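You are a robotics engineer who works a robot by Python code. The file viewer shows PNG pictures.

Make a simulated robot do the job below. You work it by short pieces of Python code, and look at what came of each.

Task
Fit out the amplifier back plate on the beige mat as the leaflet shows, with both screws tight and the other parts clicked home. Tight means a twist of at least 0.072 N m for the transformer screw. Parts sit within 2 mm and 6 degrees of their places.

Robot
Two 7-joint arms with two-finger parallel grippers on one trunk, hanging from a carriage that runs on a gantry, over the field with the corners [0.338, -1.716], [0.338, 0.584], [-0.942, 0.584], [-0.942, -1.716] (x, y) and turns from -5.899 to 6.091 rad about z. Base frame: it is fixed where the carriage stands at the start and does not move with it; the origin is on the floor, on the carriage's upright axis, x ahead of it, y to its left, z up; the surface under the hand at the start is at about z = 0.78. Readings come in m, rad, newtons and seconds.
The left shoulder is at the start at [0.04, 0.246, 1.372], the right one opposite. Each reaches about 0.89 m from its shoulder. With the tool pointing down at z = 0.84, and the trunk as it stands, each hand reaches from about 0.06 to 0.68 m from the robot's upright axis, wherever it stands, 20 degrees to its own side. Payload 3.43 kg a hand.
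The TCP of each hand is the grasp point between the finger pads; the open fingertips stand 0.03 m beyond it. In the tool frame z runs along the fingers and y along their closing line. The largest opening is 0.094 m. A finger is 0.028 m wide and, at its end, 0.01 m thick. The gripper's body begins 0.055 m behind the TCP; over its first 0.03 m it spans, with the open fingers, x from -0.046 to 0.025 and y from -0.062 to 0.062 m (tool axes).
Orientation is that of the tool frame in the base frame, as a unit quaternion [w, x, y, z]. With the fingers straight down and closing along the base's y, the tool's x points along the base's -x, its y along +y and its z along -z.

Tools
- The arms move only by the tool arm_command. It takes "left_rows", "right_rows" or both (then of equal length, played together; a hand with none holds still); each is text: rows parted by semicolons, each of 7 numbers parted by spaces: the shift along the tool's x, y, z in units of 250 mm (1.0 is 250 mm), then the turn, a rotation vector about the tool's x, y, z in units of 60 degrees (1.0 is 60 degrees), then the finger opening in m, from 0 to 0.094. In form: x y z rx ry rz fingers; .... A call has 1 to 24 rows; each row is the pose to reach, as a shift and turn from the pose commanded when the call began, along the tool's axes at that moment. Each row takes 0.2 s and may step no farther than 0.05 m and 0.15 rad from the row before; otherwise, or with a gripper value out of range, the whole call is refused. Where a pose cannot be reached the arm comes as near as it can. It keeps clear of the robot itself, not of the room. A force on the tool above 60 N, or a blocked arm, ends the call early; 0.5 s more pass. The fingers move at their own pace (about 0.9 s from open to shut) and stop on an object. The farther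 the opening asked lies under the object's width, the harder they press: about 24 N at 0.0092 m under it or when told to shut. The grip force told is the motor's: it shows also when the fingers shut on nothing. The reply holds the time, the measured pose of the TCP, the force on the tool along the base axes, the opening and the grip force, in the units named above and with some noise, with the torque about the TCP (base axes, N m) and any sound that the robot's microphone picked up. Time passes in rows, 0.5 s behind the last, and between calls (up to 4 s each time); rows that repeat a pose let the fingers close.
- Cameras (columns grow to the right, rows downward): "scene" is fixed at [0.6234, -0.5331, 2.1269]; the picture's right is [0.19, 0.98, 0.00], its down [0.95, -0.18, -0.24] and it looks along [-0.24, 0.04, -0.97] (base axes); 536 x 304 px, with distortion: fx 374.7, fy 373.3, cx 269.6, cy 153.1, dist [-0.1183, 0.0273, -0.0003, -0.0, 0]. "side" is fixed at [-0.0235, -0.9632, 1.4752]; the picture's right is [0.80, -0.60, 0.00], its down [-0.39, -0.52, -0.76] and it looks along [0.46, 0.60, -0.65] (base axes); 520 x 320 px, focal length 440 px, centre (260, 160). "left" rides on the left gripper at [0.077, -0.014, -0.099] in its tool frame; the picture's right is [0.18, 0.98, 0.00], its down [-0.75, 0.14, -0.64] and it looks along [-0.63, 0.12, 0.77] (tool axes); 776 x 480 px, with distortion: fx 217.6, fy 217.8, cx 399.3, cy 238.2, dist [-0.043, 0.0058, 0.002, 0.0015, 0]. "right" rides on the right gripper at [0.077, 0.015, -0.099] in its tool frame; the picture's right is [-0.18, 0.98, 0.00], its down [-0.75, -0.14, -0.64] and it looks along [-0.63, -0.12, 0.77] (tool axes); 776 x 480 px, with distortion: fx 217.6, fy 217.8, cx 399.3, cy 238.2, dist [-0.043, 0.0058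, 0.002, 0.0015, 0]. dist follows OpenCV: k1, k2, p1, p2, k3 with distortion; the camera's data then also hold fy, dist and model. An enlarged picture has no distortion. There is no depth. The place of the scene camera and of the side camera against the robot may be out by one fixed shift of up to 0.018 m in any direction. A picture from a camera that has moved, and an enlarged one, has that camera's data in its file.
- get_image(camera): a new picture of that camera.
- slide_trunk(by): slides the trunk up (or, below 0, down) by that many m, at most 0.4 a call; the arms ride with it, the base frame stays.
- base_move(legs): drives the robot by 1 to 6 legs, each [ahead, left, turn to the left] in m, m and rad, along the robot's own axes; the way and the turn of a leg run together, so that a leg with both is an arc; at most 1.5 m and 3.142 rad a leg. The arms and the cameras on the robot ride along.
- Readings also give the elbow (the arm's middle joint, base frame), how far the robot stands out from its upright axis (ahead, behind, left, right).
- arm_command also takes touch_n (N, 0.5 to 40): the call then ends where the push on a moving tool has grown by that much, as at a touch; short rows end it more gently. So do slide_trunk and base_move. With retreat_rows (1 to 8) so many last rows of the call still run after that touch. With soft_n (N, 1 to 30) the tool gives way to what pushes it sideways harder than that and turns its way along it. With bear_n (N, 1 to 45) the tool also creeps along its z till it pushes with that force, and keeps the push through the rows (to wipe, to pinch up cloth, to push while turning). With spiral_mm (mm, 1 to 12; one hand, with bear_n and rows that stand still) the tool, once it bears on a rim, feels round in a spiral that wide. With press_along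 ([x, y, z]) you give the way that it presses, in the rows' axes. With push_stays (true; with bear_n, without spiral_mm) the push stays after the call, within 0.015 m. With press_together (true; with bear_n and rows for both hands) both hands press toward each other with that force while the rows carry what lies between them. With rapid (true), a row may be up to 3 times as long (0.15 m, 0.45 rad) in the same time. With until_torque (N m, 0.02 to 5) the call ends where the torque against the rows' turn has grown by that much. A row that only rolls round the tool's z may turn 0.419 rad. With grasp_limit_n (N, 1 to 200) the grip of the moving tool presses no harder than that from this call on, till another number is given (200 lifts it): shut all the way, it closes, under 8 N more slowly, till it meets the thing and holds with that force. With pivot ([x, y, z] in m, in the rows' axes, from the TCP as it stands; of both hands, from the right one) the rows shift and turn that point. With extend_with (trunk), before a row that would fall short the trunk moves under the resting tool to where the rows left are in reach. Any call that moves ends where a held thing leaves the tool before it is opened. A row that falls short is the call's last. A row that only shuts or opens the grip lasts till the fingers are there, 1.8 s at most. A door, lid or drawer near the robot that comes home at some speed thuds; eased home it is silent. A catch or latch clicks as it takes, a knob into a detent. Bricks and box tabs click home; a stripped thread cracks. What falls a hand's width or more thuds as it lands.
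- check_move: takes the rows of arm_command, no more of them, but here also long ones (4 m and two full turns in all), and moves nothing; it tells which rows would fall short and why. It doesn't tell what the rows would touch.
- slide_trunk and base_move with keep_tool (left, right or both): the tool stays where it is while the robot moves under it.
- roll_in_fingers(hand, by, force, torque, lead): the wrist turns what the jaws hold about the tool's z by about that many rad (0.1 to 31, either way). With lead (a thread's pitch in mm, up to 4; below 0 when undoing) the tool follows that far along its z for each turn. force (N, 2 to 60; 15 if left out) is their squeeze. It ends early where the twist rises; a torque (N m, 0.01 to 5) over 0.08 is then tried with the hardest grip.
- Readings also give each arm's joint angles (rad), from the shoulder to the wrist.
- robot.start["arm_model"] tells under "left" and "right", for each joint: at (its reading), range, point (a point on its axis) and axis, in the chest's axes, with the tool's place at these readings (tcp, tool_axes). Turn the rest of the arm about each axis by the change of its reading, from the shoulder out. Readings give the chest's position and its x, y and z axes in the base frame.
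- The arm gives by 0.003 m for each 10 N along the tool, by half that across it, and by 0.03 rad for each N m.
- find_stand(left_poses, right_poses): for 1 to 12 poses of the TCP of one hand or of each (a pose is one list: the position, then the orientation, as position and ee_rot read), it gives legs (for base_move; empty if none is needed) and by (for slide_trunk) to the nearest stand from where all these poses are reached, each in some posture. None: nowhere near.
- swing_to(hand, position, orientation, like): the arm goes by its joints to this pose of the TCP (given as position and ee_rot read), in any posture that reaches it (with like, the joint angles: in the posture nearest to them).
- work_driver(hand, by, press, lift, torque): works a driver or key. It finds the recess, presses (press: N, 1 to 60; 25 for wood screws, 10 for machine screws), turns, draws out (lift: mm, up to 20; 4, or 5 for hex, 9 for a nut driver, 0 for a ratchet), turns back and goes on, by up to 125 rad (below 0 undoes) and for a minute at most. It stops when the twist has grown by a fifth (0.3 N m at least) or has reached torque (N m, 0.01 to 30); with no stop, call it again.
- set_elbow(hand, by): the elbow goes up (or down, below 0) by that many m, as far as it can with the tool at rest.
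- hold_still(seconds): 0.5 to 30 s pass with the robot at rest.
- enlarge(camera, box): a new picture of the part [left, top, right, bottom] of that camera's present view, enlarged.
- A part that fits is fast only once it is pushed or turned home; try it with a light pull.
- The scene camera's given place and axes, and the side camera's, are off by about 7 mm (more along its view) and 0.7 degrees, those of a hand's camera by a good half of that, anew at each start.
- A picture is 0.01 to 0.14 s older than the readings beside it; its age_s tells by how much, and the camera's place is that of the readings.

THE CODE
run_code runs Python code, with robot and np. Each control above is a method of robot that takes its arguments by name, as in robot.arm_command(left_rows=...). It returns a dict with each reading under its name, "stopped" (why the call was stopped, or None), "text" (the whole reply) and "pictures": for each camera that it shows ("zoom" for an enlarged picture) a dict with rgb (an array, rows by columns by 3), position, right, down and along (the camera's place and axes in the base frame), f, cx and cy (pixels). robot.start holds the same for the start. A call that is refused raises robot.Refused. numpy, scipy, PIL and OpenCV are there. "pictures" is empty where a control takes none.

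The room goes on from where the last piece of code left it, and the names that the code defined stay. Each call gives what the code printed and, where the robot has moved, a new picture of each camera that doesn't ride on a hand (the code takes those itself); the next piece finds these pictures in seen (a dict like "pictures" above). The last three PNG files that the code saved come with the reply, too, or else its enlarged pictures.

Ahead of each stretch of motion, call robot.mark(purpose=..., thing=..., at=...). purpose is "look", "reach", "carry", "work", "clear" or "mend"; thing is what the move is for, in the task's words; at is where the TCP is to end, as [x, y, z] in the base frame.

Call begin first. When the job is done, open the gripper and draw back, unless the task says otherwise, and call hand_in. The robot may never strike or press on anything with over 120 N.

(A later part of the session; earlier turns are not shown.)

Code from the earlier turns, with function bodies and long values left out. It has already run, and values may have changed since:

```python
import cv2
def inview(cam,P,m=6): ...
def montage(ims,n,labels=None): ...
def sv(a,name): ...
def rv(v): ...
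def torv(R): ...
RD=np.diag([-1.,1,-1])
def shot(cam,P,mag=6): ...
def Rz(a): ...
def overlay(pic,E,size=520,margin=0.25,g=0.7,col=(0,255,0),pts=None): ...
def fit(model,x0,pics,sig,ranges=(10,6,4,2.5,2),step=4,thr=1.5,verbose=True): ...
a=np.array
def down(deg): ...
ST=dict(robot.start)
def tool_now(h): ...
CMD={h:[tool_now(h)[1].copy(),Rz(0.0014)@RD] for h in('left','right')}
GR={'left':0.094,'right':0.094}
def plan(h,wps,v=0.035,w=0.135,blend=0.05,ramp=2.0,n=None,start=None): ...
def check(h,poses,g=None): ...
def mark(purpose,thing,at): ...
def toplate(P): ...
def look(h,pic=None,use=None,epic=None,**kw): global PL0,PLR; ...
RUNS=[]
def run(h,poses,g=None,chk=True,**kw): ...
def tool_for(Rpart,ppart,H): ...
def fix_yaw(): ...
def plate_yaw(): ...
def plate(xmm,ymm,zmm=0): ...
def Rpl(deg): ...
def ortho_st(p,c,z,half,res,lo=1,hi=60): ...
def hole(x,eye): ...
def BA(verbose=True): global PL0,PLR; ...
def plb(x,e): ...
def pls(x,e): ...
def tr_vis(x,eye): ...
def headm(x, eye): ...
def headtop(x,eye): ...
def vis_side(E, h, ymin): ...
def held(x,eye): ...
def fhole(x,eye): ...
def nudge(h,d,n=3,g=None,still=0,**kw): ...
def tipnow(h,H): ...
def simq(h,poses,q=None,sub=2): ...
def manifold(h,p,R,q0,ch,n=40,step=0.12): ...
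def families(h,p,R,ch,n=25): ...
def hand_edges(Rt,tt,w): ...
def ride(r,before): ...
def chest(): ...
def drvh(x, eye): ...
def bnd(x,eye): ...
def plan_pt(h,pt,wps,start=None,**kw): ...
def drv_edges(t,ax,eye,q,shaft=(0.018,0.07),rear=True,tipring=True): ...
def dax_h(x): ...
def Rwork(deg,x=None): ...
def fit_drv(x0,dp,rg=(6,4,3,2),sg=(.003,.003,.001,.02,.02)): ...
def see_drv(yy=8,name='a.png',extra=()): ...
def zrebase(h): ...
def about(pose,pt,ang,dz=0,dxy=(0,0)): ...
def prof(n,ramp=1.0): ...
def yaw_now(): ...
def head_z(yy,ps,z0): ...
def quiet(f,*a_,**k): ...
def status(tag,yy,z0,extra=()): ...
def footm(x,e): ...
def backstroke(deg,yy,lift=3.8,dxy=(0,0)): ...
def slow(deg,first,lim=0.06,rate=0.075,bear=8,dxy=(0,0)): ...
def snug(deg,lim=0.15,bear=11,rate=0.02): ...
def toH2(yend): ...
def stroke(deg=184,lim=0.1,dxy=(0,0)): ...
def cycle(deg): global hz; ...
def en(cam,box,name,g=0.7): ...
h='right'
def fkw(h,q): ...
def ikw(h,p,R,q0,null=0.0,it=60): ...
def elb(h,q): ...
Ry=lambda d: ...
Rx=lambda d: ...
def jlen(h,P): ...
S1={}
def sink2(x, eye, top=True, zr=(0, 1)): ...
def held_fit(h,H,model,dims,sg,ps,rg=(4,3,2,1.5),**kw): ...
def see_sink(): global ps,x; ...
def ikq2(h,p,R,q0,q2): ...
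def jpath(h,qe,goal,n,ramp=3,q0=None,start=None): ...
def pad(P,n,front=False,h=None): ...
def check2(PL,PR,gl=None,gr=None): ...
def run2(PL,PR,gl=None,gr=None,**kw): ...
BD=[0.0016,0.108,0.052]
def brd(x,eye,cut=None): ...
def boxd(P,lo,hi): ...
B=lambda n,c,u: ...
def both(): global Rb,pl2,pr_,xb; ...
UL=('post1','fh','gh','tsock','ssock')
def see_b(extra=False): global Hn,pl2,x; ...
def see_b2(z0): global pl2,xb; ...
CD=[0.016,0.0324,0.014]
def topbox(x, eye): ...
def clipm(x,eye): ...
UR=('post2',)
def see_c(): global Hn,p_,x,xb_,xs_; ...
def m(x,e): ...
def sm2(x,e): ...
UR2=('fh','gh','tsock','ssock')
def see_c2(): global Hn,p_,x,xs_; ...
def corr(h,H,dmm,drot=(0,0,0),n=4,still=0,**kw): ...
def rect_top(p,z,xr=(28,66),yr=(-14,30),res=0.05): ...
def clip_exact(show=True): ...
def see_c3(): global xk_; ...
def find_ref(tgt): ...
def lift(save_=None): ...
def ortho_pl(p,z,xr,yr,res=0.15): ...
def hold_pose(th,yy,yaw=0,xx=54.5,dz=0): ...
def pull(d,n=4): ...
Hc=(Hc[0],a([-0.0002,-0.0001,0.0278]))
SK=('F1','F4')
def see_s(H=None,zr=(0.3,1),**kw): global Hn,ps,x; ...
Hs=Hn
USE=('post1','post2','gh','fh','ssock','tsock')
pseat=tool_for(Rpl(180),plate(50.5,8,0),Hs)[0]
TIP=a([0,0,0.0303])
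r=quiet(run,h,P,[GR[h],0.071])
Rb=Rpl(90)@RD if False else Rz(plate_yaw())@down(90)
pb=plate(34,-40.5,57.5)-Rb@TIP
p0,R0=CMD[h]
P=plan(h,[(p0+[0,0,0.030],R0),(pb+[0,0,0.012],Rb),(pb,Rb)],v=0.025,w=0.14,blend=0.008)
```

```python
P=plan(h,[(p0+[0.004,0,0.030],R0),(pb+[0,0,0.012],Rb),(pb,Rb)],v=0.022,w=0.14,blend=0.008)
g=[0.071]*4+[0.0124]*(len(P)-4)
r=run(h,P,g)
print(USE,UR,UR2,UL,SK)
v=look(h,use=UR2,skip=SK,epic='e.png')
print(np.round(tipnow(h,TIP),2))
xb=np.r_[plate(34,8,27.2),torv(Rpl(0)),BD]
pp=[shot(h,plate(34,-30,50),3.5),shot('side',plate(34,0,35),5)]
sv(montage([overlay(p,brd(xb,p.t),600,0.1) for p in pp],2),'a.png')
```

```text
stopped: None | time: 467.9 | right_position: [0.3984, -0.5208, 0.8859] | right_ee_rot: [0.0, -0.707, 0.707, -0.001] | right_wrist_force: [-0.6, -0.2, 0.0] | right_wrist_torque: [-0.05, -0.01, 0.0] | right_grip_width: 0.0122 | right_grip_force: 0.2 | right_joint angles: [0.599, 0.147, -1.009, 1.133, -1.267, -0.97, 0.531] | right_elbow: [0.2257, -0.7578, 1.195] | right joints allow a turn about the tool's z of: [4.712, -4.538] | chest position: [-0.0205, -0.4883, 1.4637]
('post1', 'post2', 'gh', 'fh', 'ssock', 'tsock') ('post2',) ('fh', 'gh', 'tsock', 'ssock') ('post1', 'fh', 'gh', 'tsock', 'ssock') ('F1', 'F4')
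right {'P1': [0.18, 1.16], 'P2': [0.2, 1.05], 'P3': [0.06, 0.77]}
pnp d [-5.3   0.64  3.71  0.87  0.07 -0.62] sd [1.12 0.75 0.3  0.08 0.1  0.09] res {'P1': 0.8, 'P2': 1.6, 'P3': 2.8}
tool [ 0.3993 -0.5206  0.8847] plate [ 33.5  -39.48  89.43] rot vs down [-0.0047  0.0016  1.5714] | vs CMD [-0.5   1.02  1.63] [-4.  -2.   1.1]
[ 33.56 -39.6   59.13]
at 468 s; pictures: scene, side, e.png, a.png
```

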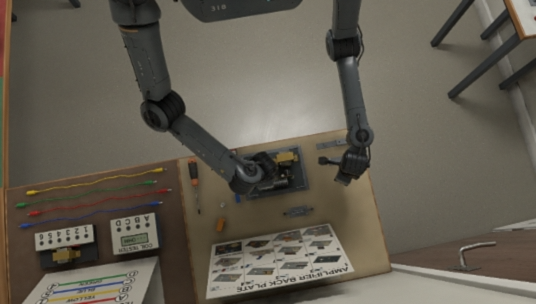

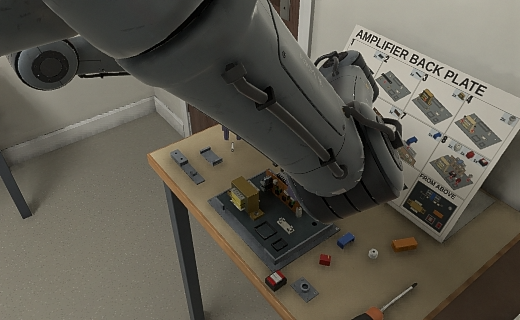

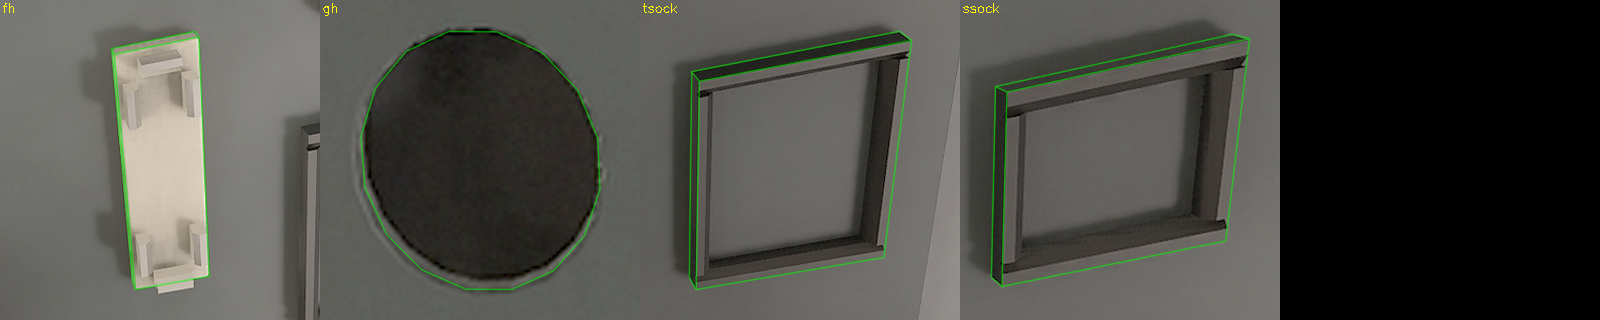

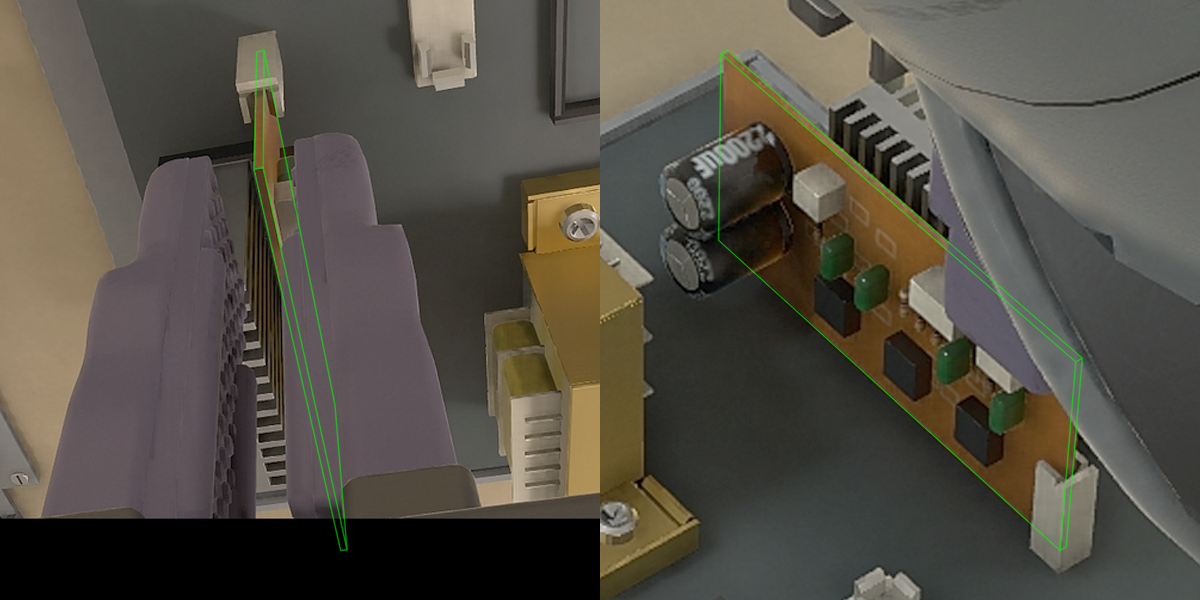

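```python
r=quiet(nudge,h,[0.2,-0.6,-9.0],n=4,touch_n=3); print(r['stopped'],r['right_wrist_force'])
v=look(h,use=UR2,skip=SK); print(np.round(tipnow(h,TIP),2))
def see_b3(z0=1.0,pic='a.png'):
    global xb,pp
    xb=np.r_[plate(34,8,26.2+z0),torv(Rpl(0)),BD]
    pp=[shot(h,plate(34,-40,40+z0),4),shot('side',plate(34,0,35),5)]
    def m(x,e):
        R=rv(x[3:6]); f=lambda n,c,u: a(x[:3])+R@a([n,c,u])/1000
        if e[2]>1.2: return [(f(.8,0,26),f(.8,54,26)),(f(-.8,54,26),f(-.8,54,15))]
        return [(f(s,-54,26),f(s,-40,26)) for s in(-.8,.8)]+[(f(.8,-54,26),f(.8,-54,2)),(f(-.8,-54,26),f(.8,-54,26))]
    xb=fit(m,xb,pp,[.0005,.0005,.003,.02,.02,.003,1e-7,1e-7,1e-7],(8,5,3,2,1.5),verbose=False)
    print('board bottom ends',[np.round(toplate(xb[:3]+rv(xb[3:6])@[0,s_*0.054,-0.026]),2) for s_ in(-1,1)],'top',np.round(toplate(xb[:3]+rv(xb[3:6])@[0,0,0.026]),2),'tip',np.round(tipnow(h,TIP),2))
    sv(montage([overlay(p,brd(xb,p.t),600,0.1) for p in pp],2),pic)
see_b3(1.0)
```

```text
None [0.5, 0.1, 0.0]
right {'P1': [0.85, 1.42], 'P2': [1.03, 1.42], 'P3': [0.86, 1.15]}
pnp d [-4.87  0.62  1.92  0.73  0.14  0.26] sd [1.09 0.75 0.29 0.07 0.09 0.09] res {'P1': 0.9, 'P2': 0.6, 'P3': 3.0}
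tool [ 0.4003 -0.5207  0.875 ] plate [ 34.51 -39.55  79.72] rot vs down [-0.0038  0.0015  1.5702] | vs CMD [0.31 1.55 0.92] [-3.3 -1.5 -0.1]
[ 34.56 -39.65  49.42]
board bottom ends [array([ 33.97, -46.52,   1.52]), array([34.13, 61.48,  1.01])] top [34.11  7.72 53.27] tip [ 34.56 -39.65  49.42]
at 469 s; pictures: scene, side, a.png
```

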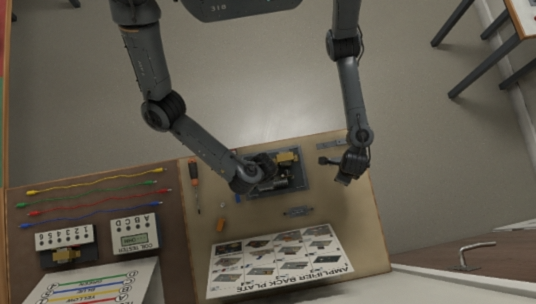

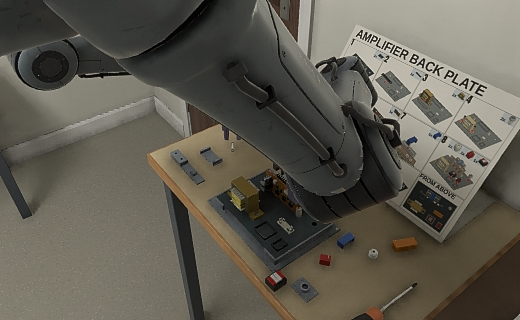

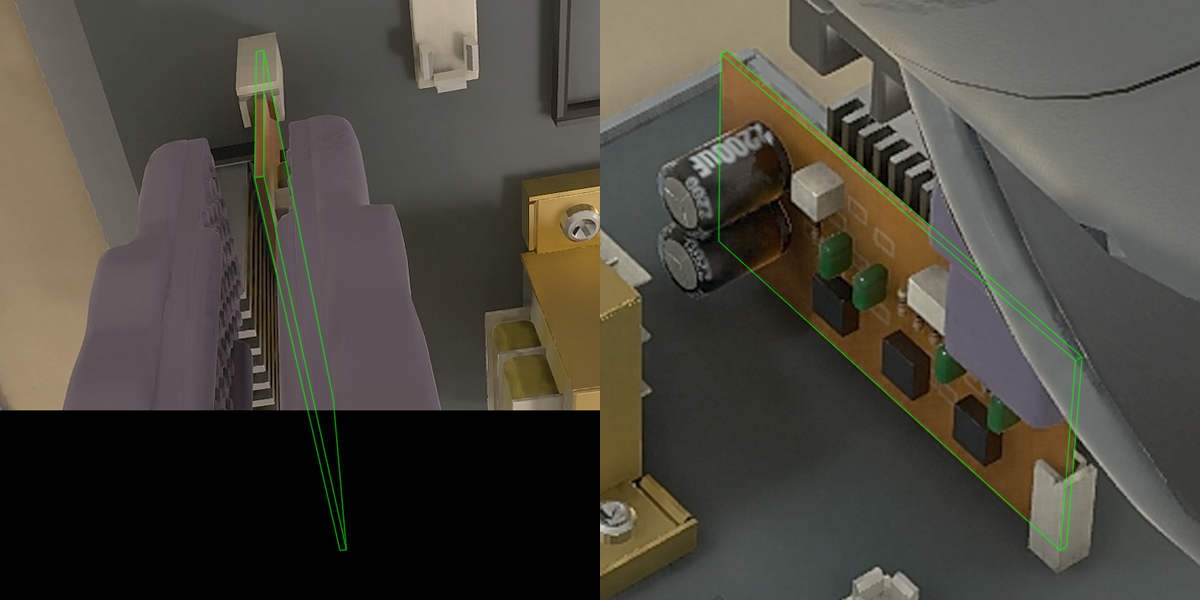

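```python
p0,R0=CMD[h]; q=(p0+a([-0.3,0,-0.5])/1000,R0)
r=quiet(run,h,[q,q],[GR[h],0.0]); print(r['time'],r['right_grip_width'],r['right_grip_force'],r['right_wrist_force'],r.get('heard'))
mark('work','circuit board',plate(34,-40,47.6)-Rb@TIP)
r=quiet(nudge,h,[0.6,0.6,14],n=4); print(r['time'],r['stopped'],r['right_grip_width'],r['right_wrist_force'],r.get('heard'))
v=quiet(look,h,use=UR2,skip=SK); see_b3(14.0)
```

```text
469.9 0.0007 23.7 [-0.6, -0.1, -0.2] None
471.0 None 0.0006 [-0.7, 0.3, -1.0] None
board bottom ends [array([ 34.41, -46.43,  14.67]), array([34.47, 61.57, 15.23])] top [34.77  7.3  66.95] tip [ 34.88 -39.29  63.23]
at 471 s; pictures: scene, side, a.png
```

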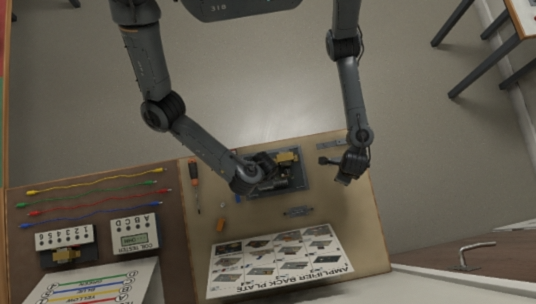

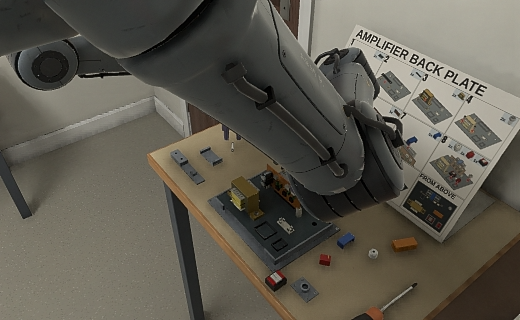

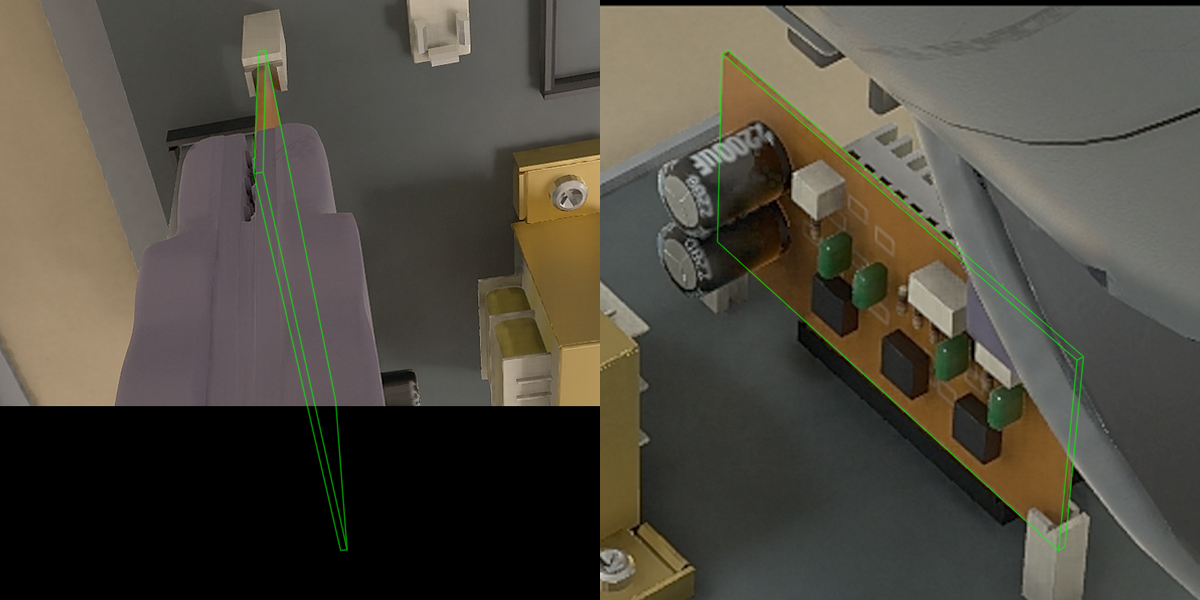

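```python
r=nudge(h,[-0.9,-0.6,-19],n=8,touch_n=14)
v=quiet(look,h,use=UR2,skip=SK); see_b3(0.0)
```

```text
stopped: None | time: 472.9 | right_position: [0.3988, -0.522, 0.873] | right_ee_rot: [0.002, -0.706, 0.708, 0.001] | right_wrist_force: [-4.1, -1.7, 13.7] | right_wrist_torque: [0.14, 0.12, -0.02] | right_grip_width: 0.0006 | right_grip_force: 23.4 | right_joint angles: [0.597, 0.145, -1.028, 1.101, -1.208, -0.951, 0.482] | right_elbow: [0.2247, -0.758, 1.1938] | right joints allow a turn about the tool's z of: [4.538, -4.363] | chest position: [-0.0205, -0.4884, 1.4639] | heard: snap
board bottom ends [array([ 34.12, -46.27,  -0.13]), array([34.07, 61.73,  0.17])] top [34.09  7.59 52.02] tip [ 34.13 -39.13  48.14]
at 473 s; pictures: scene, side, a.png
```

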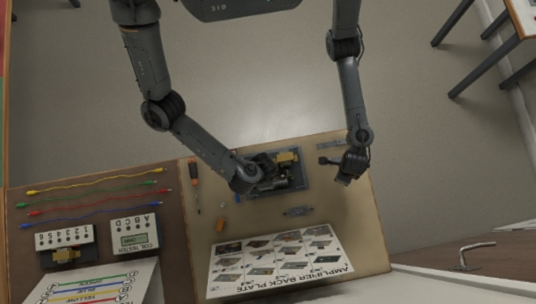

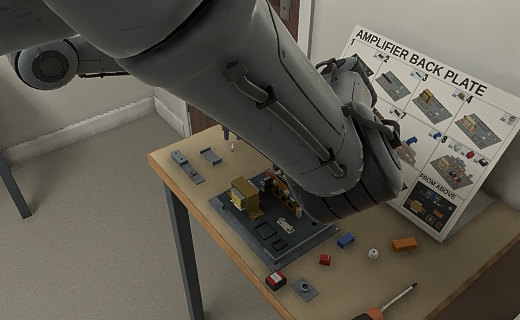

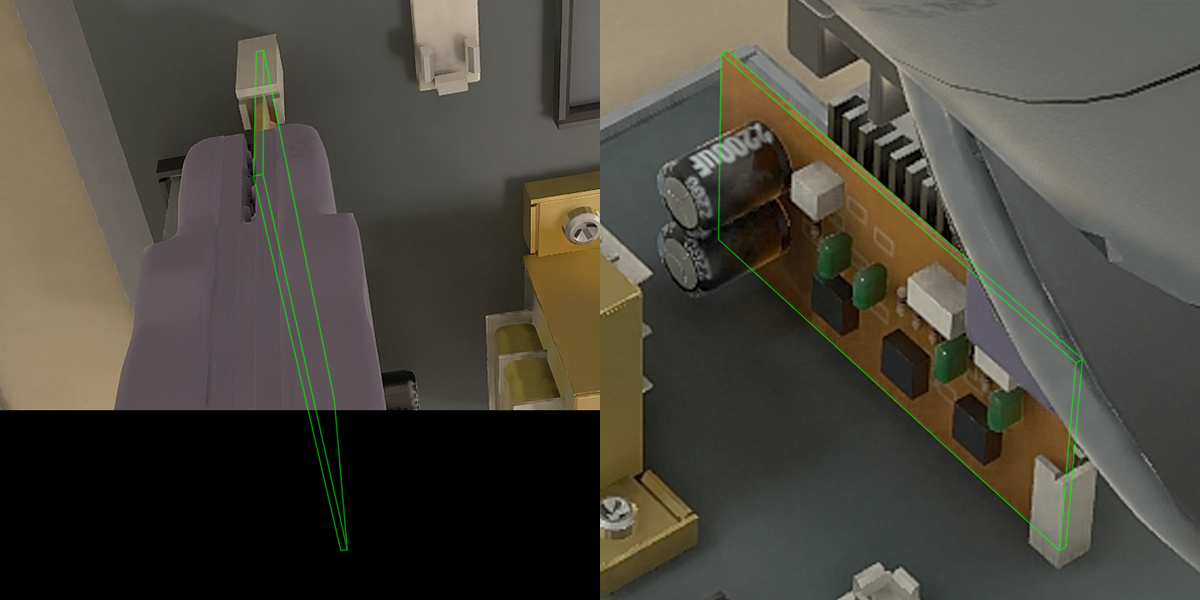

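```python
Rt,tt=tool_now(h); d=(tt-CMD[h][0])*1000; print(np.round(d,2))
r=quiet(nudge,h,[0,0.5,d[2]+1.3],n=3,still=2); print(r['time'],r['stopped'],r.get('heard'),r['right_mean force'],r['right_wrist_torque'])
v=quiet(look,h,use=UR2,skip=SK); see_b3(0.0)
```

```text
[0.48 1.94 5.14]
474.0 None None [1.13, 1.23, -6.09] [0.06, -0.02, 0.01]
board bottom ends [array([ 33.17, -46.24,   1.69]), array([33.36, 61.74, -0.49])] top [34.19  8.8  52.58] tip [ 33.47 -39.09  48.84]
at 474 s; pictures: scene, side, a.png
```

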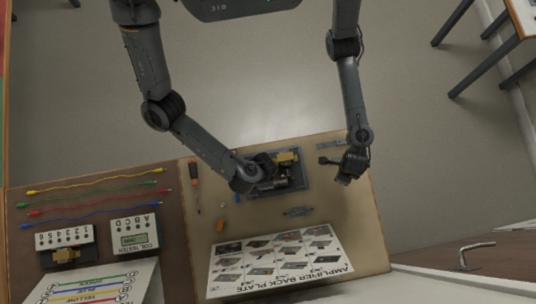

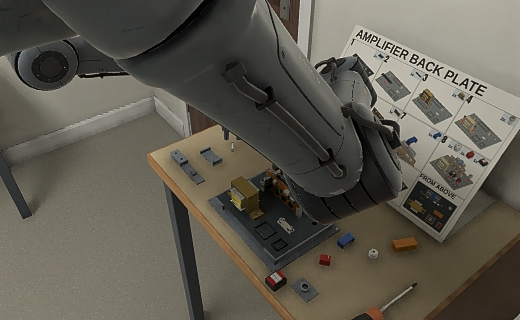

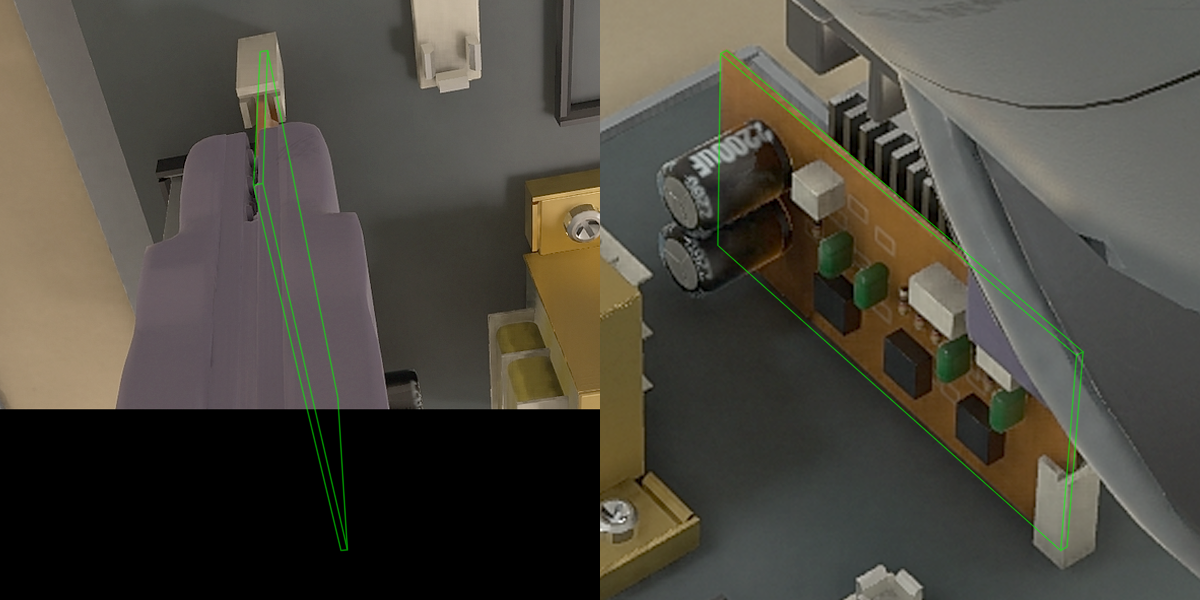

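```python
p0,R0=CMD[h]
mark('clear','circuit board',p0+[0,0,0.015])
q=(p0+a([0.2,0.3,-1.5])/1000,R0)
r=quiet(run,h,[q,q],[GR[h],0.012]); print(r['time'],r['right_grip_width'],r['right_wrist_force'],r.get('heard'))
pc,Rc=RUNS[145]['poses'][-1]; print(pc,np.round(torv(Rc@down(90).T)*1000,1),RUNS[145]['r']['right_position'],RUNS[146]['r']['right_position'],Hc,CD)
mark('reach','clip',pc)
p0,R0=CMD[h]
P=plan(h,[(p0+[0,-0.002,0.014],R0),(pc+[0,0.004,0.05],Rc),(pc+[0,0,0.014],Rc)],v=0.025,blend=0.02)
print(len(P),[np.round(toplate(p+R@TIP),1).tolist() for p,R in P])
```

```text
474.9 0.0117 [0.3, 0.3, 0.3] None
[ 0.4368 -0.6283  0.821 ] [ 5.1 -3.2  3.8] [0.4368, -0.6262, 0.8209] [0.4367, -0.6258, 0.8208] (array([[-1.    , -0.0038, -0.0051],
       [-0.0038,  1.    , -0.0033],
       [ 0.0051, -0.0032, -1.    ]]), array([-0.0002, -0.0001,  0.0278])) [0.016, 0.0324, 0.014]
8 [[33.8, -41.2, 54.1], [39.0, -56.2, 59.5], [47.5, -79.3, 55.9], [56.1, -102.4, 52.1], [64.7, -125.5, 48.2], [70.9, -143.5, 34.1], [71.2, -146.3, 15.6], [71.2, -147.0, 9.4]]
at 475 s; pictures: scene, side
```

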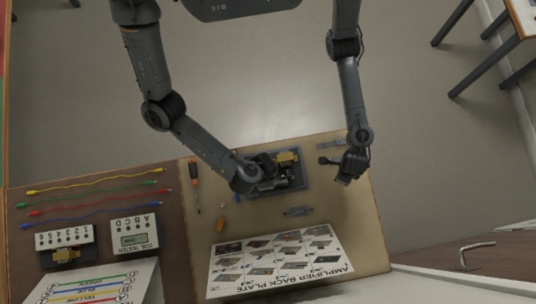

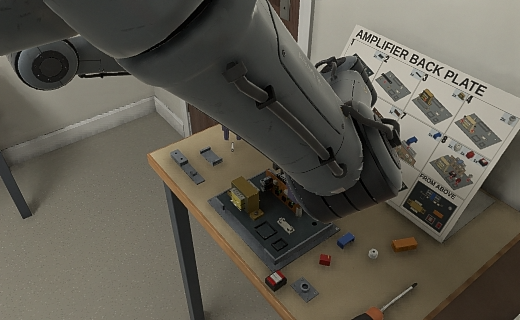

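```python
Rc=down(90); pc=a([0.4372,-0.6268,0.7935+0.0303-0.005])
P=plan(h,[(p0+[0,-0.002,0.02],R0),(pc+[0,0.004,0.05],Rc),(pc+[0,0,0.009],Rc)],v=0.025,blend=0.02)
r=run(h,P,[0.012]*2+[0.042]*(len(P)-2))
v=look(h,pic='e.png',skip=SK)
ps=[shot(h,a([0.4372,-0.626,0.787]),5),shot('side',a([0.4372,-0.626,0.787]),6)]
xc=fit(clipm,np.r_[0.4372,-0.626,0.7935,torv(Rz(np.pi/2)),CD],ps[:1],[.002,.002,.0001,.001,.001,.03,1e-7,1e-7,1e-7],(10,6,3,2,1.5),verbose=False)
Rt,tt=tool_now(h); print(np.round(xc[:6],4),'tip',np.round(tt+Rt@TIP,4))
sv(montage([overlay(p,clipm(xc,p.t),600,0.3) for p in ps],2),'a.png')
```

```text
stopped: None | time: 477.1 | right_position: [0.4356, -0.6264, 0.8283] | right_ee_rot: [0.002, -0.706, 0.708, 0.0] | right_wrist_force: [0.0, -0.6, -0.2] | right_wrist_torque: [0.0, -0.04, 0.01] | right_grip_width: 0.0419 | right_grip_force: 0.2 | right_joint angles: [0.613, 0.284, -1.037, 0.963, -1.023, -0.771, 0.19] | right_elbow: [0.2231, -0.8007, 1.2022] | right joints allow a turn about the tool's z of: [4.712, -4.189] | chest position: [-0.0205, -0.4884, 1.4637]
right {'G1': [-1.41, 0.49], 'G2': [-1.49, 0.4], 'G3': [-1.49, 0.48]}
pnp d [-0.21 -0.19 -0.4   1.54 -0.02 -0.16] sd [0.86 0.86 0.83 0.17 0.14 0.22] res {'G1': 0.6, 'G2': 0.9, 'G3': 0.4}
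tool [ 0.4371 -0.6259  0.8278] plate [  71.36 -144.71   32.47] rot vs down [-0.0003 -0.005   1.5684] | vs CMD [-0.12  0.92 -0.01] [ 3.  -3.4 -2.4]
[ 0.4373 -0.6255  0.7934 -0.0004  0.0004  1.5806] tip [ 0.4372 -0.6258  0.7975]
at 477 s; pictures: scene, side, e.png, a.png
```

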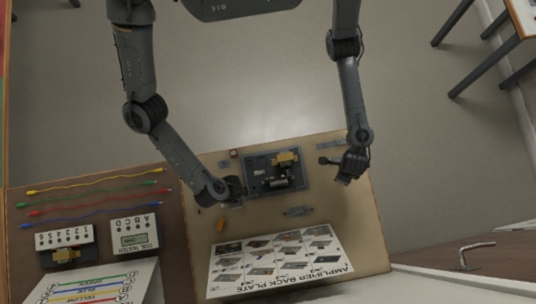

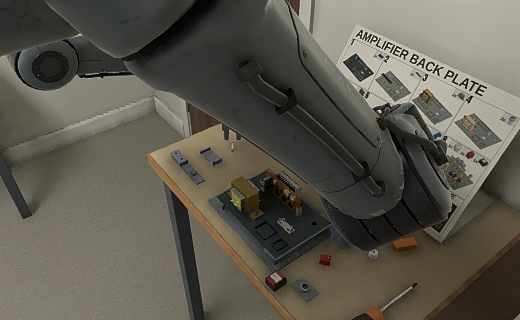

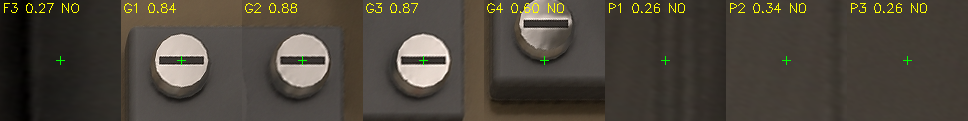

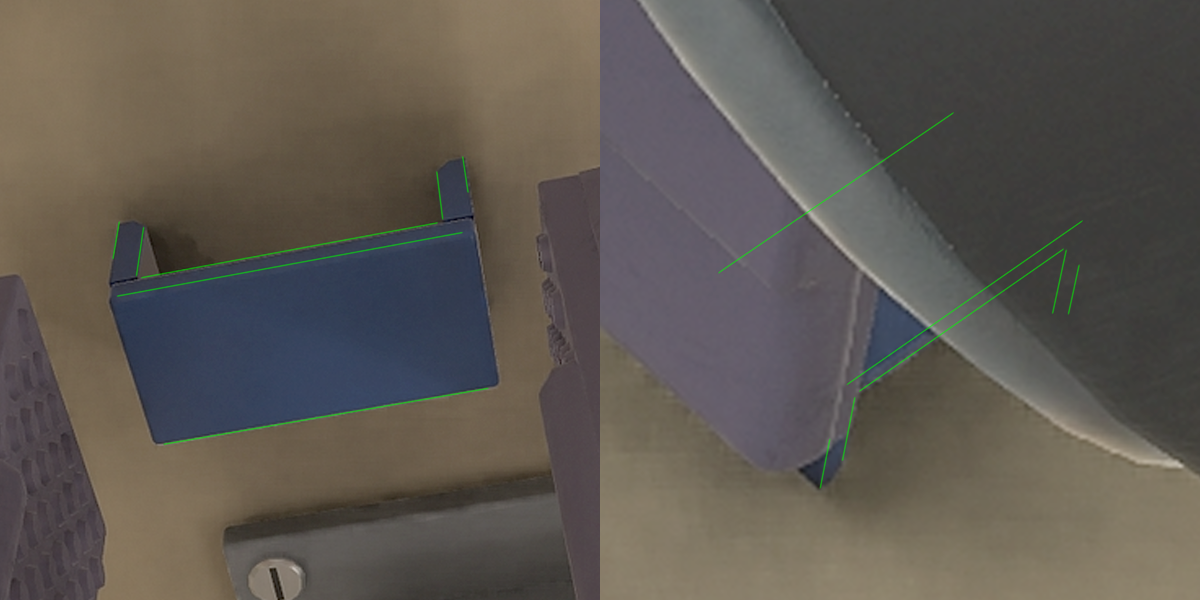

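```python
for k,Pk in (('grom',a([0.4526,-0.681,0.79])),('cover',a([0.520,-0.7014,0.788])),('sw',a([0.3725,-0.6348,0.79]))):
    if inview(h,Pk,-15): S1[k,'right4']=shot(h,Pk,6); print(k,'kept')
P=plan(h,[(CMD[h][0]+a([0,0,-9.0])/1000,Rz(0.005)@CMD[h][1])],n=3,ramp=1)
r=quiet(run,h,P+[P[-1]],[0.042]*3+[0.0]); print(r['time'],r['stopped'],r['right_grip_width'],r['right_grip_force'],r['right_wrist_force'])
v=look(h,skip=SK)
ps=[shot(h,a([0.4372,-0.626,0.787]),5)]
xc=fit(clipm,np.r_[0.4372,-0.6255,0.7935,torv(Rz(np.pi/2)),CD],ps[:1],[.002,.002,.0001,.003,.003,.03,1e-7,1e-7,1e-7],(10,6,3,2,1.5),verbose=False)
Rt,tt=tool_now(h); print(np.round(xc[:6],4),'tip',np.round(tt+Rt@TIP,4))
Hc=(Rt.T@rv(xc[3:6]),Rt.T@(xc[:3]-tt)); print(Hc)
sv(montage([overlay(p,clipm(xc,p.t),600,0.3) for p in ps]+[cv2.resize(S1[k,'right4'].rgb,(600,600)) for k in('grom','cover','sw') if (k,'right4') in S1],2),'a.png')
```

```text
grom kept
cover kept
sw kept
479.1 None 0.0317 24.9 [0.5, 0.2, 0.0]
right {'G1': [-1.88, 2.3], 'G2': [-1.99, 2.51], 'G3': [-1.81, 2.53]}
pnp d [-0.35 -0.5   0.03  1.23 -1.36 -1.16] sd [0.88 0.93 0.83 0.17 0.14 0.23] res {'G1': 0.7, 'G2': 1.0, 'G3': 0.4}
tool [ 0.4373 -0.625   0.8189] plate [  71.63 -143.87   23.61] rot vs down [ 0.0014 -0.0054  1.5769] | vs CMD [0.15 1.76 0.13] [ 4.3 -2.5  1.1]
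[ 0.4376 -0.6253  0.7935 -0.0017  0.0017  1.5736] tip [ 0.4374 -0.6249  0.7886]
(array([[-1.    , -0.0034, -0.0065],
       [-0.0034,  1.    , -0.0026],
       [ 0.0065, -0.0026, -1.    ]]), array([ 0.0004, -0.0002,  0.0255]))
at 479 s; pictures: scene, side, a.png
```

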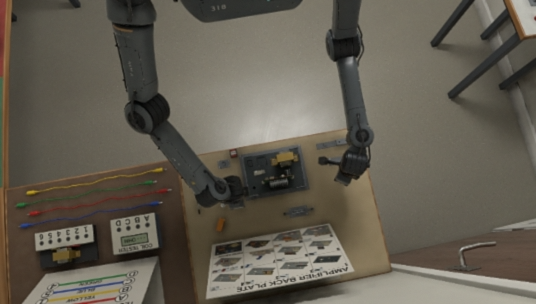

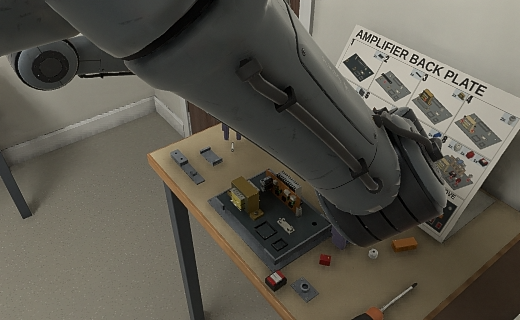

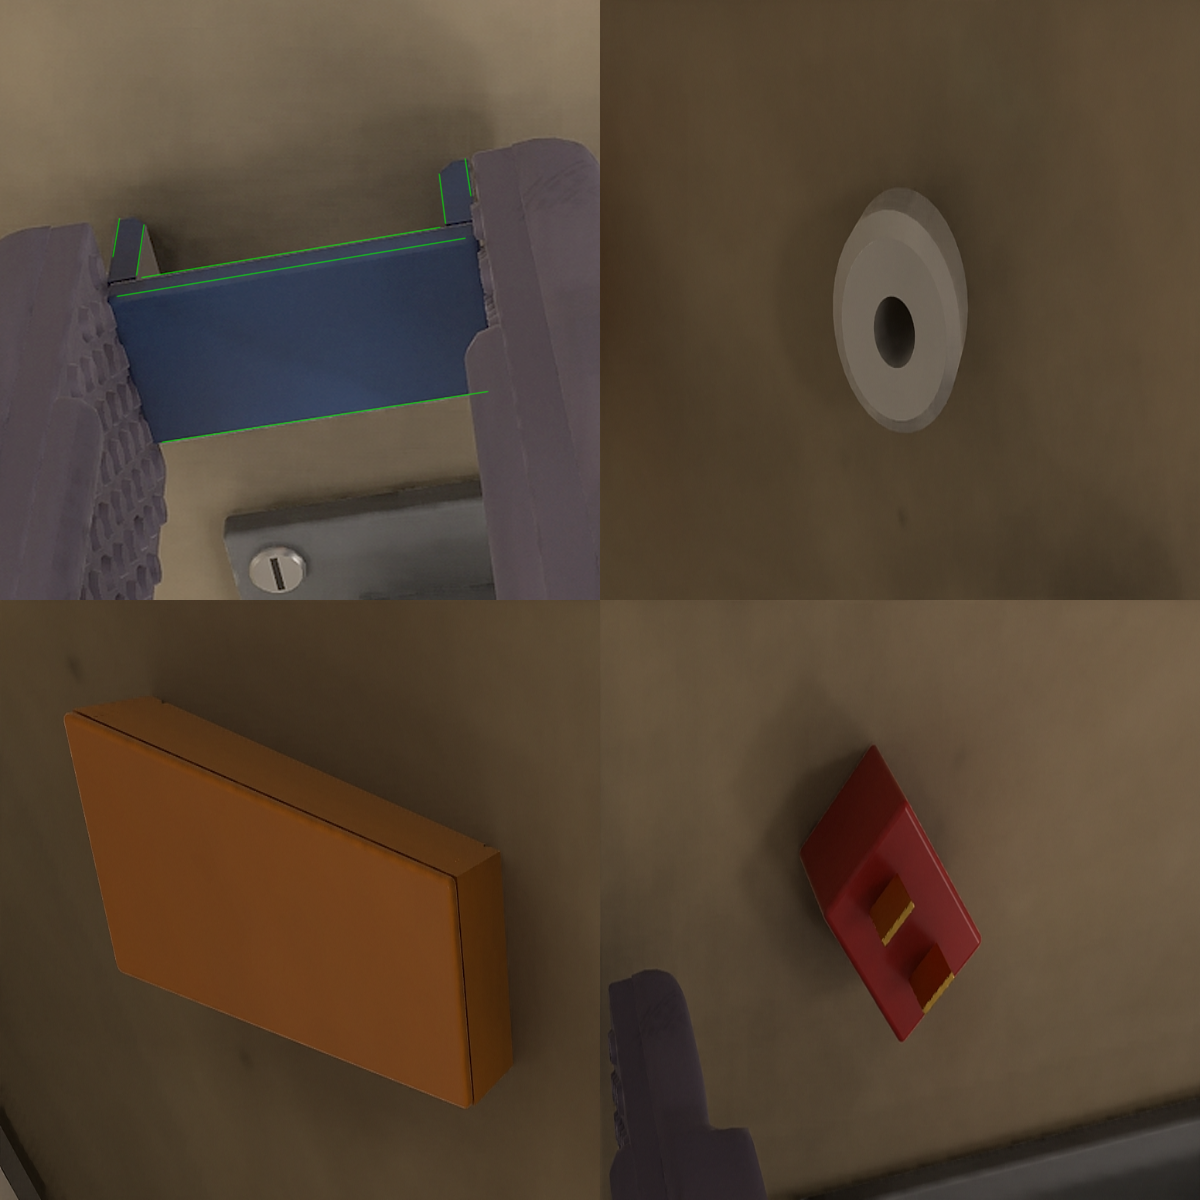

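```python
pseat,Rs_=tool_for(Rpl(-90),plate(46.35,8,54.55),Hc)
ppre=pseat+[0,0,0.0165]
p0,R0=CMD[h]
def Rmid(f): return Rz(-np.pi*f)@down(90)
P=plan(h,[(p0+[0,0.002,0.03],Rmid(0.06)),(a([0.430,-0.58,ppre[2]+0.008]),Rmid(0.35)),(a([0.421,-0.52,ppre[2]+0.018]),Rmid(0.65)),(ppre+[0,0,0.010],Rz(0.06)@Rs_),(ppre,Rs_)],v=0.025,w=0.21,blend=0.03,ramp=2.5)
print(len(P),max(np.linalg.norm(torv(P[i+1][1]@P[i][1].T)) for i in range(len(P)-1)))
print([np.round(toplate(p+R@Hc[1]),1).tolist() for p,R in P])
print(check(h,P))
Pn=plan(h,[(p0+[0,0.002,0.03],Rmid(0.08)),(a([0.430,-0.58,ppre[2]+0.008]),Rmid(0.35)),(a([0.421,-0.52,ppre[2]+0.018]),Rmid(0.65)),(ppre+[0,0,0.010],Rz(0.1)@Rs_),(ppre,Rs_)],v=0.03,w=0.145,blend=0.03,ramp=2.0,n=24)
print(max(np.linalg.norm(torv(Pn[i+1][1]@Pn[i][1].T)) for i in range(len(Pn)-1)));print([np.round(toplate(p+R@Hc[1]),1).tolist() for p,R in Pn])
print(ST['left_position'])
```

```text
19 0.19856516729065107
[[71.7, -145.7, 2.7], [71.6, -144.5, 16.8], [70.5, -137.4, 33.2], [69.3, -130.3, 43.3], [67.7, -121.0, 54.2], [66.0, -110.9, 64.7], [64.2, -99.6, 73.0], [62.4, -88.4, 78.7], [60.5, -76.6, 82.5], [58.6, -64.0, 84.8], [56.7, -51.8, 86.2], [54.8, -40.1, 86.8], [53.2, -30.2, 86.7], [51.5, -20.8, 85.8], [49.9, -11.9, 84.4], [48.6, -4.5, 82.8], [47.6, 1.0, 81.2], [46.3, 8.0, 75.8], [46.4, 8.0, 71.0]]
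every row is in reach
0.14295378195022918
[[71.7, -145.7, 2.2], [71.6, -144.8, 14.8], [70.6, -138.5, 31.4], [69.8, -133.6, 38.9], [68.7, -127.3, 47.0], [67.5, -119.8, 55.6], [66.2, -112.0, 63.7], [64.8, -103.4, 70.5], [63.4, -94.7, 75.8], [62.1, -86.6, 79.4], [60.8, -78.2, 82.1], [59.4, -69.2, 84.0], [58.0, -60.2, 85.4], [56.6, -51.4, 86.3], [55.3, -43.0, 86.8], [54.0, -35.2, 86.8], [52.8, -27.9, 86.5], [51.5, -20.9, 85.9], [50.3, -14.1, 84.8], [49.2, -8.1, 83.7], [48.3, -3.0, 82.4], [47.6, 1.1, 81.2], [46.3, 8.0, 74.6], [46.4, 8.0, 71.0]]
[0.4274, -0.2492, 0.8463]
at 479 s; pictures: scene, side
```

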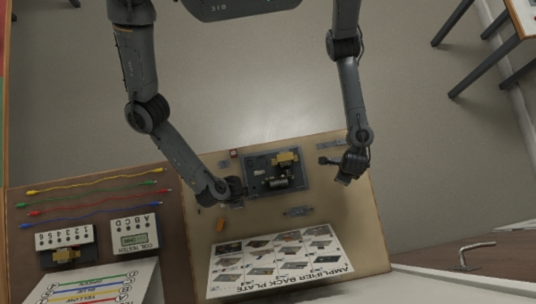

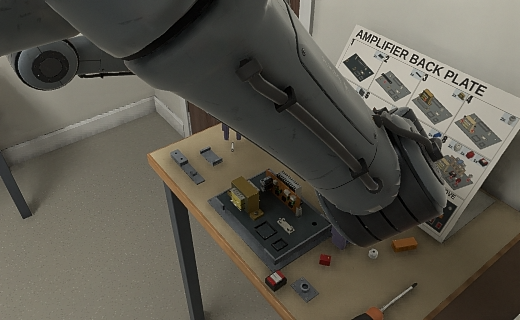

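```python
for i,k in enumerate(RUNS):
    if 85<i<122:
        r_=k['r']; q=r_['right_ee_rot']; print(i,k['h'],r_['time'],r_['left_position'],r_['left_ee_rot'],r_['right_position'],q,r_.get('heard'))
```

```text
86 left 349.9 [0.3985, -0.4736, 0.878] [0.002, 0.707, -0.707, 0.003] [0.4158, -0.6903, 0.8976] [-0.001, 0.0, 1.0, 0.001] None
87 left 350.7 [0.3985, -0.4736, 0.878] [0.002, 0.707, -0.707, 0.003] [0.4158, -0.6903, 0.8976] [-0.001, 0.0, 1.0, 0.001] None
88 left 351.8 [0.3958, -0.4722, 0.8867] [0.002, 0.707, -0.707, 0.003] [0.4158, -0.6903, 0.8976] [-0.001, 0.0, 1.0, 0.001] None
89 left 353.9 [0.3953, -0.4719, 0.8762] [-0.002, -0.707, 0.708, 0.001] [0.4153, -0.6895, 0.8972] [-0.001, 0.0, 1.0, 0.001] snap
90 left 355.7 [0.3994, -0.4244, 0.8828] [-0.002, -0.707, 0.708, -0.001] [0.4157, -0.6903, 0.8976] [-0.001, 0.0, 1.0, 0.001] None
91 left 356.7 [0.3983, -0.4248, 0.8747] [-0.001, -0.707, 0.708, 0.0] [0.4158, -0.6904, 0.8976] [-0.001, 0.0, 1.0, 0.001] None
92 left 357.4 [0.3985, -0.4248, 0.8747] [-0.001, -0.707, 0.708, 0.0] [0.4158, -0.6904, 0.8976] [-0.001, 0.0, 1.0, 0.001] None
93 left 358.3 [0.3985, -0.4248, 0.8747] [-0.001, -0.707, 0.708, 0.0] [0.4159, -0.6903, 0.8976] [-0.001, 0.0, 1.0, 0.001] None
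94 left 359.2 [0.3983, -0.4251, 0.8749] [-0.001, -0.707, 0.708, 0.0] [0.4158, -0.6901, 0.8976] [-0.001, 0.0, 1.0, 0.001] None
95 left 360.6 [0.3985, -0.4252, 0.8747] [-0.001, -0.707, 0.708, 0.0] [0.4158, -0.6904, 0.8975] [-0.001, 0.0, 1.0, 0.001] None
96 right 364.3 [0.4296, -0.246, 0.8397] [0.0, -0.458, 0.889, -0.003] [0.4149, -0.6915, 0.8174] [-0.002, 0.008, 1.0, 0.001] None
97 right 365.4 [0.4297, -0.2461, 0.8397] [0.0, -0.458, 0.889, -0.003] [0.4149, -0.6917, 0.8174] [-0.002, 0.008, 1.0, 0.001] None
98 right 369.2 [0.4297, -0.246, 0.8397] [0.0, -0.458, 0.889, -0.002] [0.4125, -0.4721, 0.8923] [-0.003, 0.707, 0.707, -0.001] None
99 right 370.5 [0.4295, -0.2461, 0.8396] [0.0, -0.458, 0.889, -0.003] [0.4119, -0.4732, 0.8853] [-0.004, 0.706, 0.709, 0.002] None
100 right 372.3 [0.4295, -0.2464, 0.8395] [0.0, -0.458, 0.889, -0.003] [0.4115, -0.4728, 0.875] [-0.005, 0.706, 0.708, 0.0] None
101 right 373.5 [0.4302, -0.2494, 0.8403] [0.0, -0.458, 0.889, -0.003] [0.412, -0.4725, 0.8749] [-0.004, 0.706, 0.709, -0.002] None
102 right 375.0 [0.4294, -0.2467, 0.8393] [0.0, -0.458, 0.889, -0.003] [0.4119, -0.4728, 0.8755] [-0.004, 0.706, 0.708, 0.0] None
103 right 376.3 [0.4297, -0.2464, 0.8395] [0.0, -0.458, 0.889, -0.003] [0.4117, -0.4726, 0.8918] [-0.004, 0.706, 0.708, 0.0] None
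104 right 378.3 [0.4293, -0.247, 0.8391] [0.0, -0.458, 0.889, -0.003] [0.4138, -0.4713, 0.8748] [-0.005, 0.705, 0.709, -0.002] None
105 right 379.8 [0.4301, -0.2465, 0.8397] [0.0, -0.458, 0.889, -0.003] [0.4138, -0.4712, 0.8745] [-0.005, 0.705, 0.709, 0.0] None
106 right 381.1 [0.4292, -0.2475, 0.8408] [0.0, -0.458, 0.889, -0.003] [0.4135, -0.4714, 0.8747] [-0.004, 0.706, 0.708, 0.001] None
107 right 382.2 [0.429, -0.2475, 0.8407] [0.0, -0.458, 0.889, -0.003] [0.4112, -0.4743, 0.8738] [-0.005, 0.706, 0.708, 0.001] None
108 right 385.8 [0.4289, -0.2475, 0.8404] [0.0, -0.458, 0.889, -0.003] [0.4114, -0.4735, 0.9013] [0.0, -0.707, 0.707, 0.001] None
109 right 387.3 [0.4288, -0.2475, 0.8403] [0.0, -0.458, 0.889, -0.003] [0.4105, -0.4732, 0.8866] [0.0, -0.705, 0.709, 0.001] None
110 right 388.7 [0.4288, -0.2475, 0.8403] [0.0, -0.458, 0.889, -0.003] [0.4115, -0.4728, 0.878] [-0.002, 0.708, -0.706, 0.002] None
111 right 390.0 [0.4289, -0.2476, 0.8404] [0.0, -0.458, 0.889, -0.003] [0.4128, -0.4728, 0.8737] [-0.002, 0.709, -0.705, 0.002] None
112 right 390.8 [0.4289, -0.2474, 0.8403] [0.0, -0.458, 0.889, -0.003] [0.4109, -0.4737, 0.8742] [-0.002, 0.708, -0.706, 0.004] None
113 right 392.4 [0.4301, -0.2458, 0.84] [0.0, -0.458, 0.889, -0.003] [0.4112, -0.4736, 0.8742] [0.001, 0.71, -0.705, 0.001] None
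114 right 393.7 [0.4299, -0.2458, 0.8404] [0.0, -0.458, 0.889, -0.003] [0.4111, -0.4747, 0.8764] [-0.003, 0.708, -0.706, 0.003] None
115 right 395.2 [0.4297, -0.2457, 0.8402] [0.0, -0.458, 0.889, -0.003] [0.4122, -0.4746, 0.905] [-0.002, 0.709, -0.705, 0.002] None
116 right 396.7 [0.4297, -0.2456, 0.8402] [0.0, -0.458, 0.889, -0.003] [0.4119, -0.4751, 0.8866] [-0.002, 0.709, -0.705, 0.002] None
117 right 397.4 [0.4297, -0.2456, 0.8402] [0.0, -0.458, 0.889, -0.003] [0.4116, -0.4738, 0.8876] [-0.002, 0.708, -0.706, 0.002] None
118 right 398.8 [0.4297, -0.2456, 0.8402] [0.0, -0.458, 0.889, -0.003] [0.4117, -0.4727, 0.8772] [-0.002, 0.708, -0.706, 0.002] None
119 right 399.7 [0.43, -0.2456, 0.8402] [0.0, -0.458, 0.889, -0.003] [0.4113, -0.4723, 0.8748] [-0.003, 0.708, -0.706, 0.003] None
120 right 400.4 [0.4299, -0.2455, 0.8403] [0.0, -0.458, 0.889, -0.003] [0.4118, -0.4728, 0.876] [-0.003, 0.709, -0.705, 0.003] None
121 right 400.9 [0.4298, -0.2456, 0.8402] [0.0, -0.458, 0.889, -0.003] [0.4118, -0.4732, 0.876] [-0.003, 0.708, -0.706, 0.003] None
at 479 s; pictures: none, as the robot has not moved
```

```python
mark('carry','clip',pseat)
r=run(h,Pn)
v=look(h,use=UR,skip=SK,epic='e.png'); see_c2(); clip_exact()
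```

```text
stopped: None | time: 484.2 | right_position: [0.4138, -0.4706, 0.8934] | right_ee_rot: [0.0, 0.706, 0.709, -0.002] | right_wrist_force: [-0.3, 0.3, 0.3] | right_wrist_torque: [0.01, 0.0, -0.01] | right_grip_width: 0.0317 | right_grip_force: 24.1 | right_joint angles: [0.246, -0.122, -0.548, 1.216, -0.325, -1.487, 2.449] | right_elbow: [0.1263, -0.6781, 1.1456] | right joints allow a turn about the tool's z of: [0.873, -6.283] | chest position: [-0.0205, -0.4884, 1.4634]
right {'F2': [0.23, 1.9], 'F3': [0.11, 0.65], 'P1': [-0.25, 0.21], 'P2': [-0.3, 0.0], 'P3': [-0.76, 0.1]}
pnp d [-0.78 -1.34  7.5  -0.02 -0.86  0.43] sd [0.92 0.59 0.23 0.09 0.1  0.09] res {'F2': 1.0, 'F3': 0.7, 'P1': 0.6, 'P2': 0.3, 'P3': 0.5}
tool [ 0.4133 -0.4715  0.8939] plate [47.49  9.66 98.58] rot vs down [-0.003  -0.     -1.5592] | vs CMD [0.89 1.86 2.05] [ 4.5 -0.6  8.7]
in hand [ 0.23 -0.2  25.48] d [-0.13 -0.01  0.  ] [-0.   0.   0.5] | plate [47.24  9.84 73.1 ]
sink seen at [50.36  7.84  0.09] clip off [ 1.03  2.   18.51] clip rot [ 4.5 -0.6  8.2]
code177:10: RuntimeWarning: invalid value encountered in divide
  ys,g,pr=edges(zc,48.5,52); bl=pr[:,2]/pr.sum(1); gb=abs(np.convolve(np.gradient(bl),np.ones(3)/3,'same')); m=abs(ys-8-sg*8)<1.6; yl=ys[m][np.argmax(gb[m])]-sg*(8-0.1)
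exact: y off 1.10 (sink -0.20) height 18.62
at 484 s; pictures: scene, side, e.png, a.png
```

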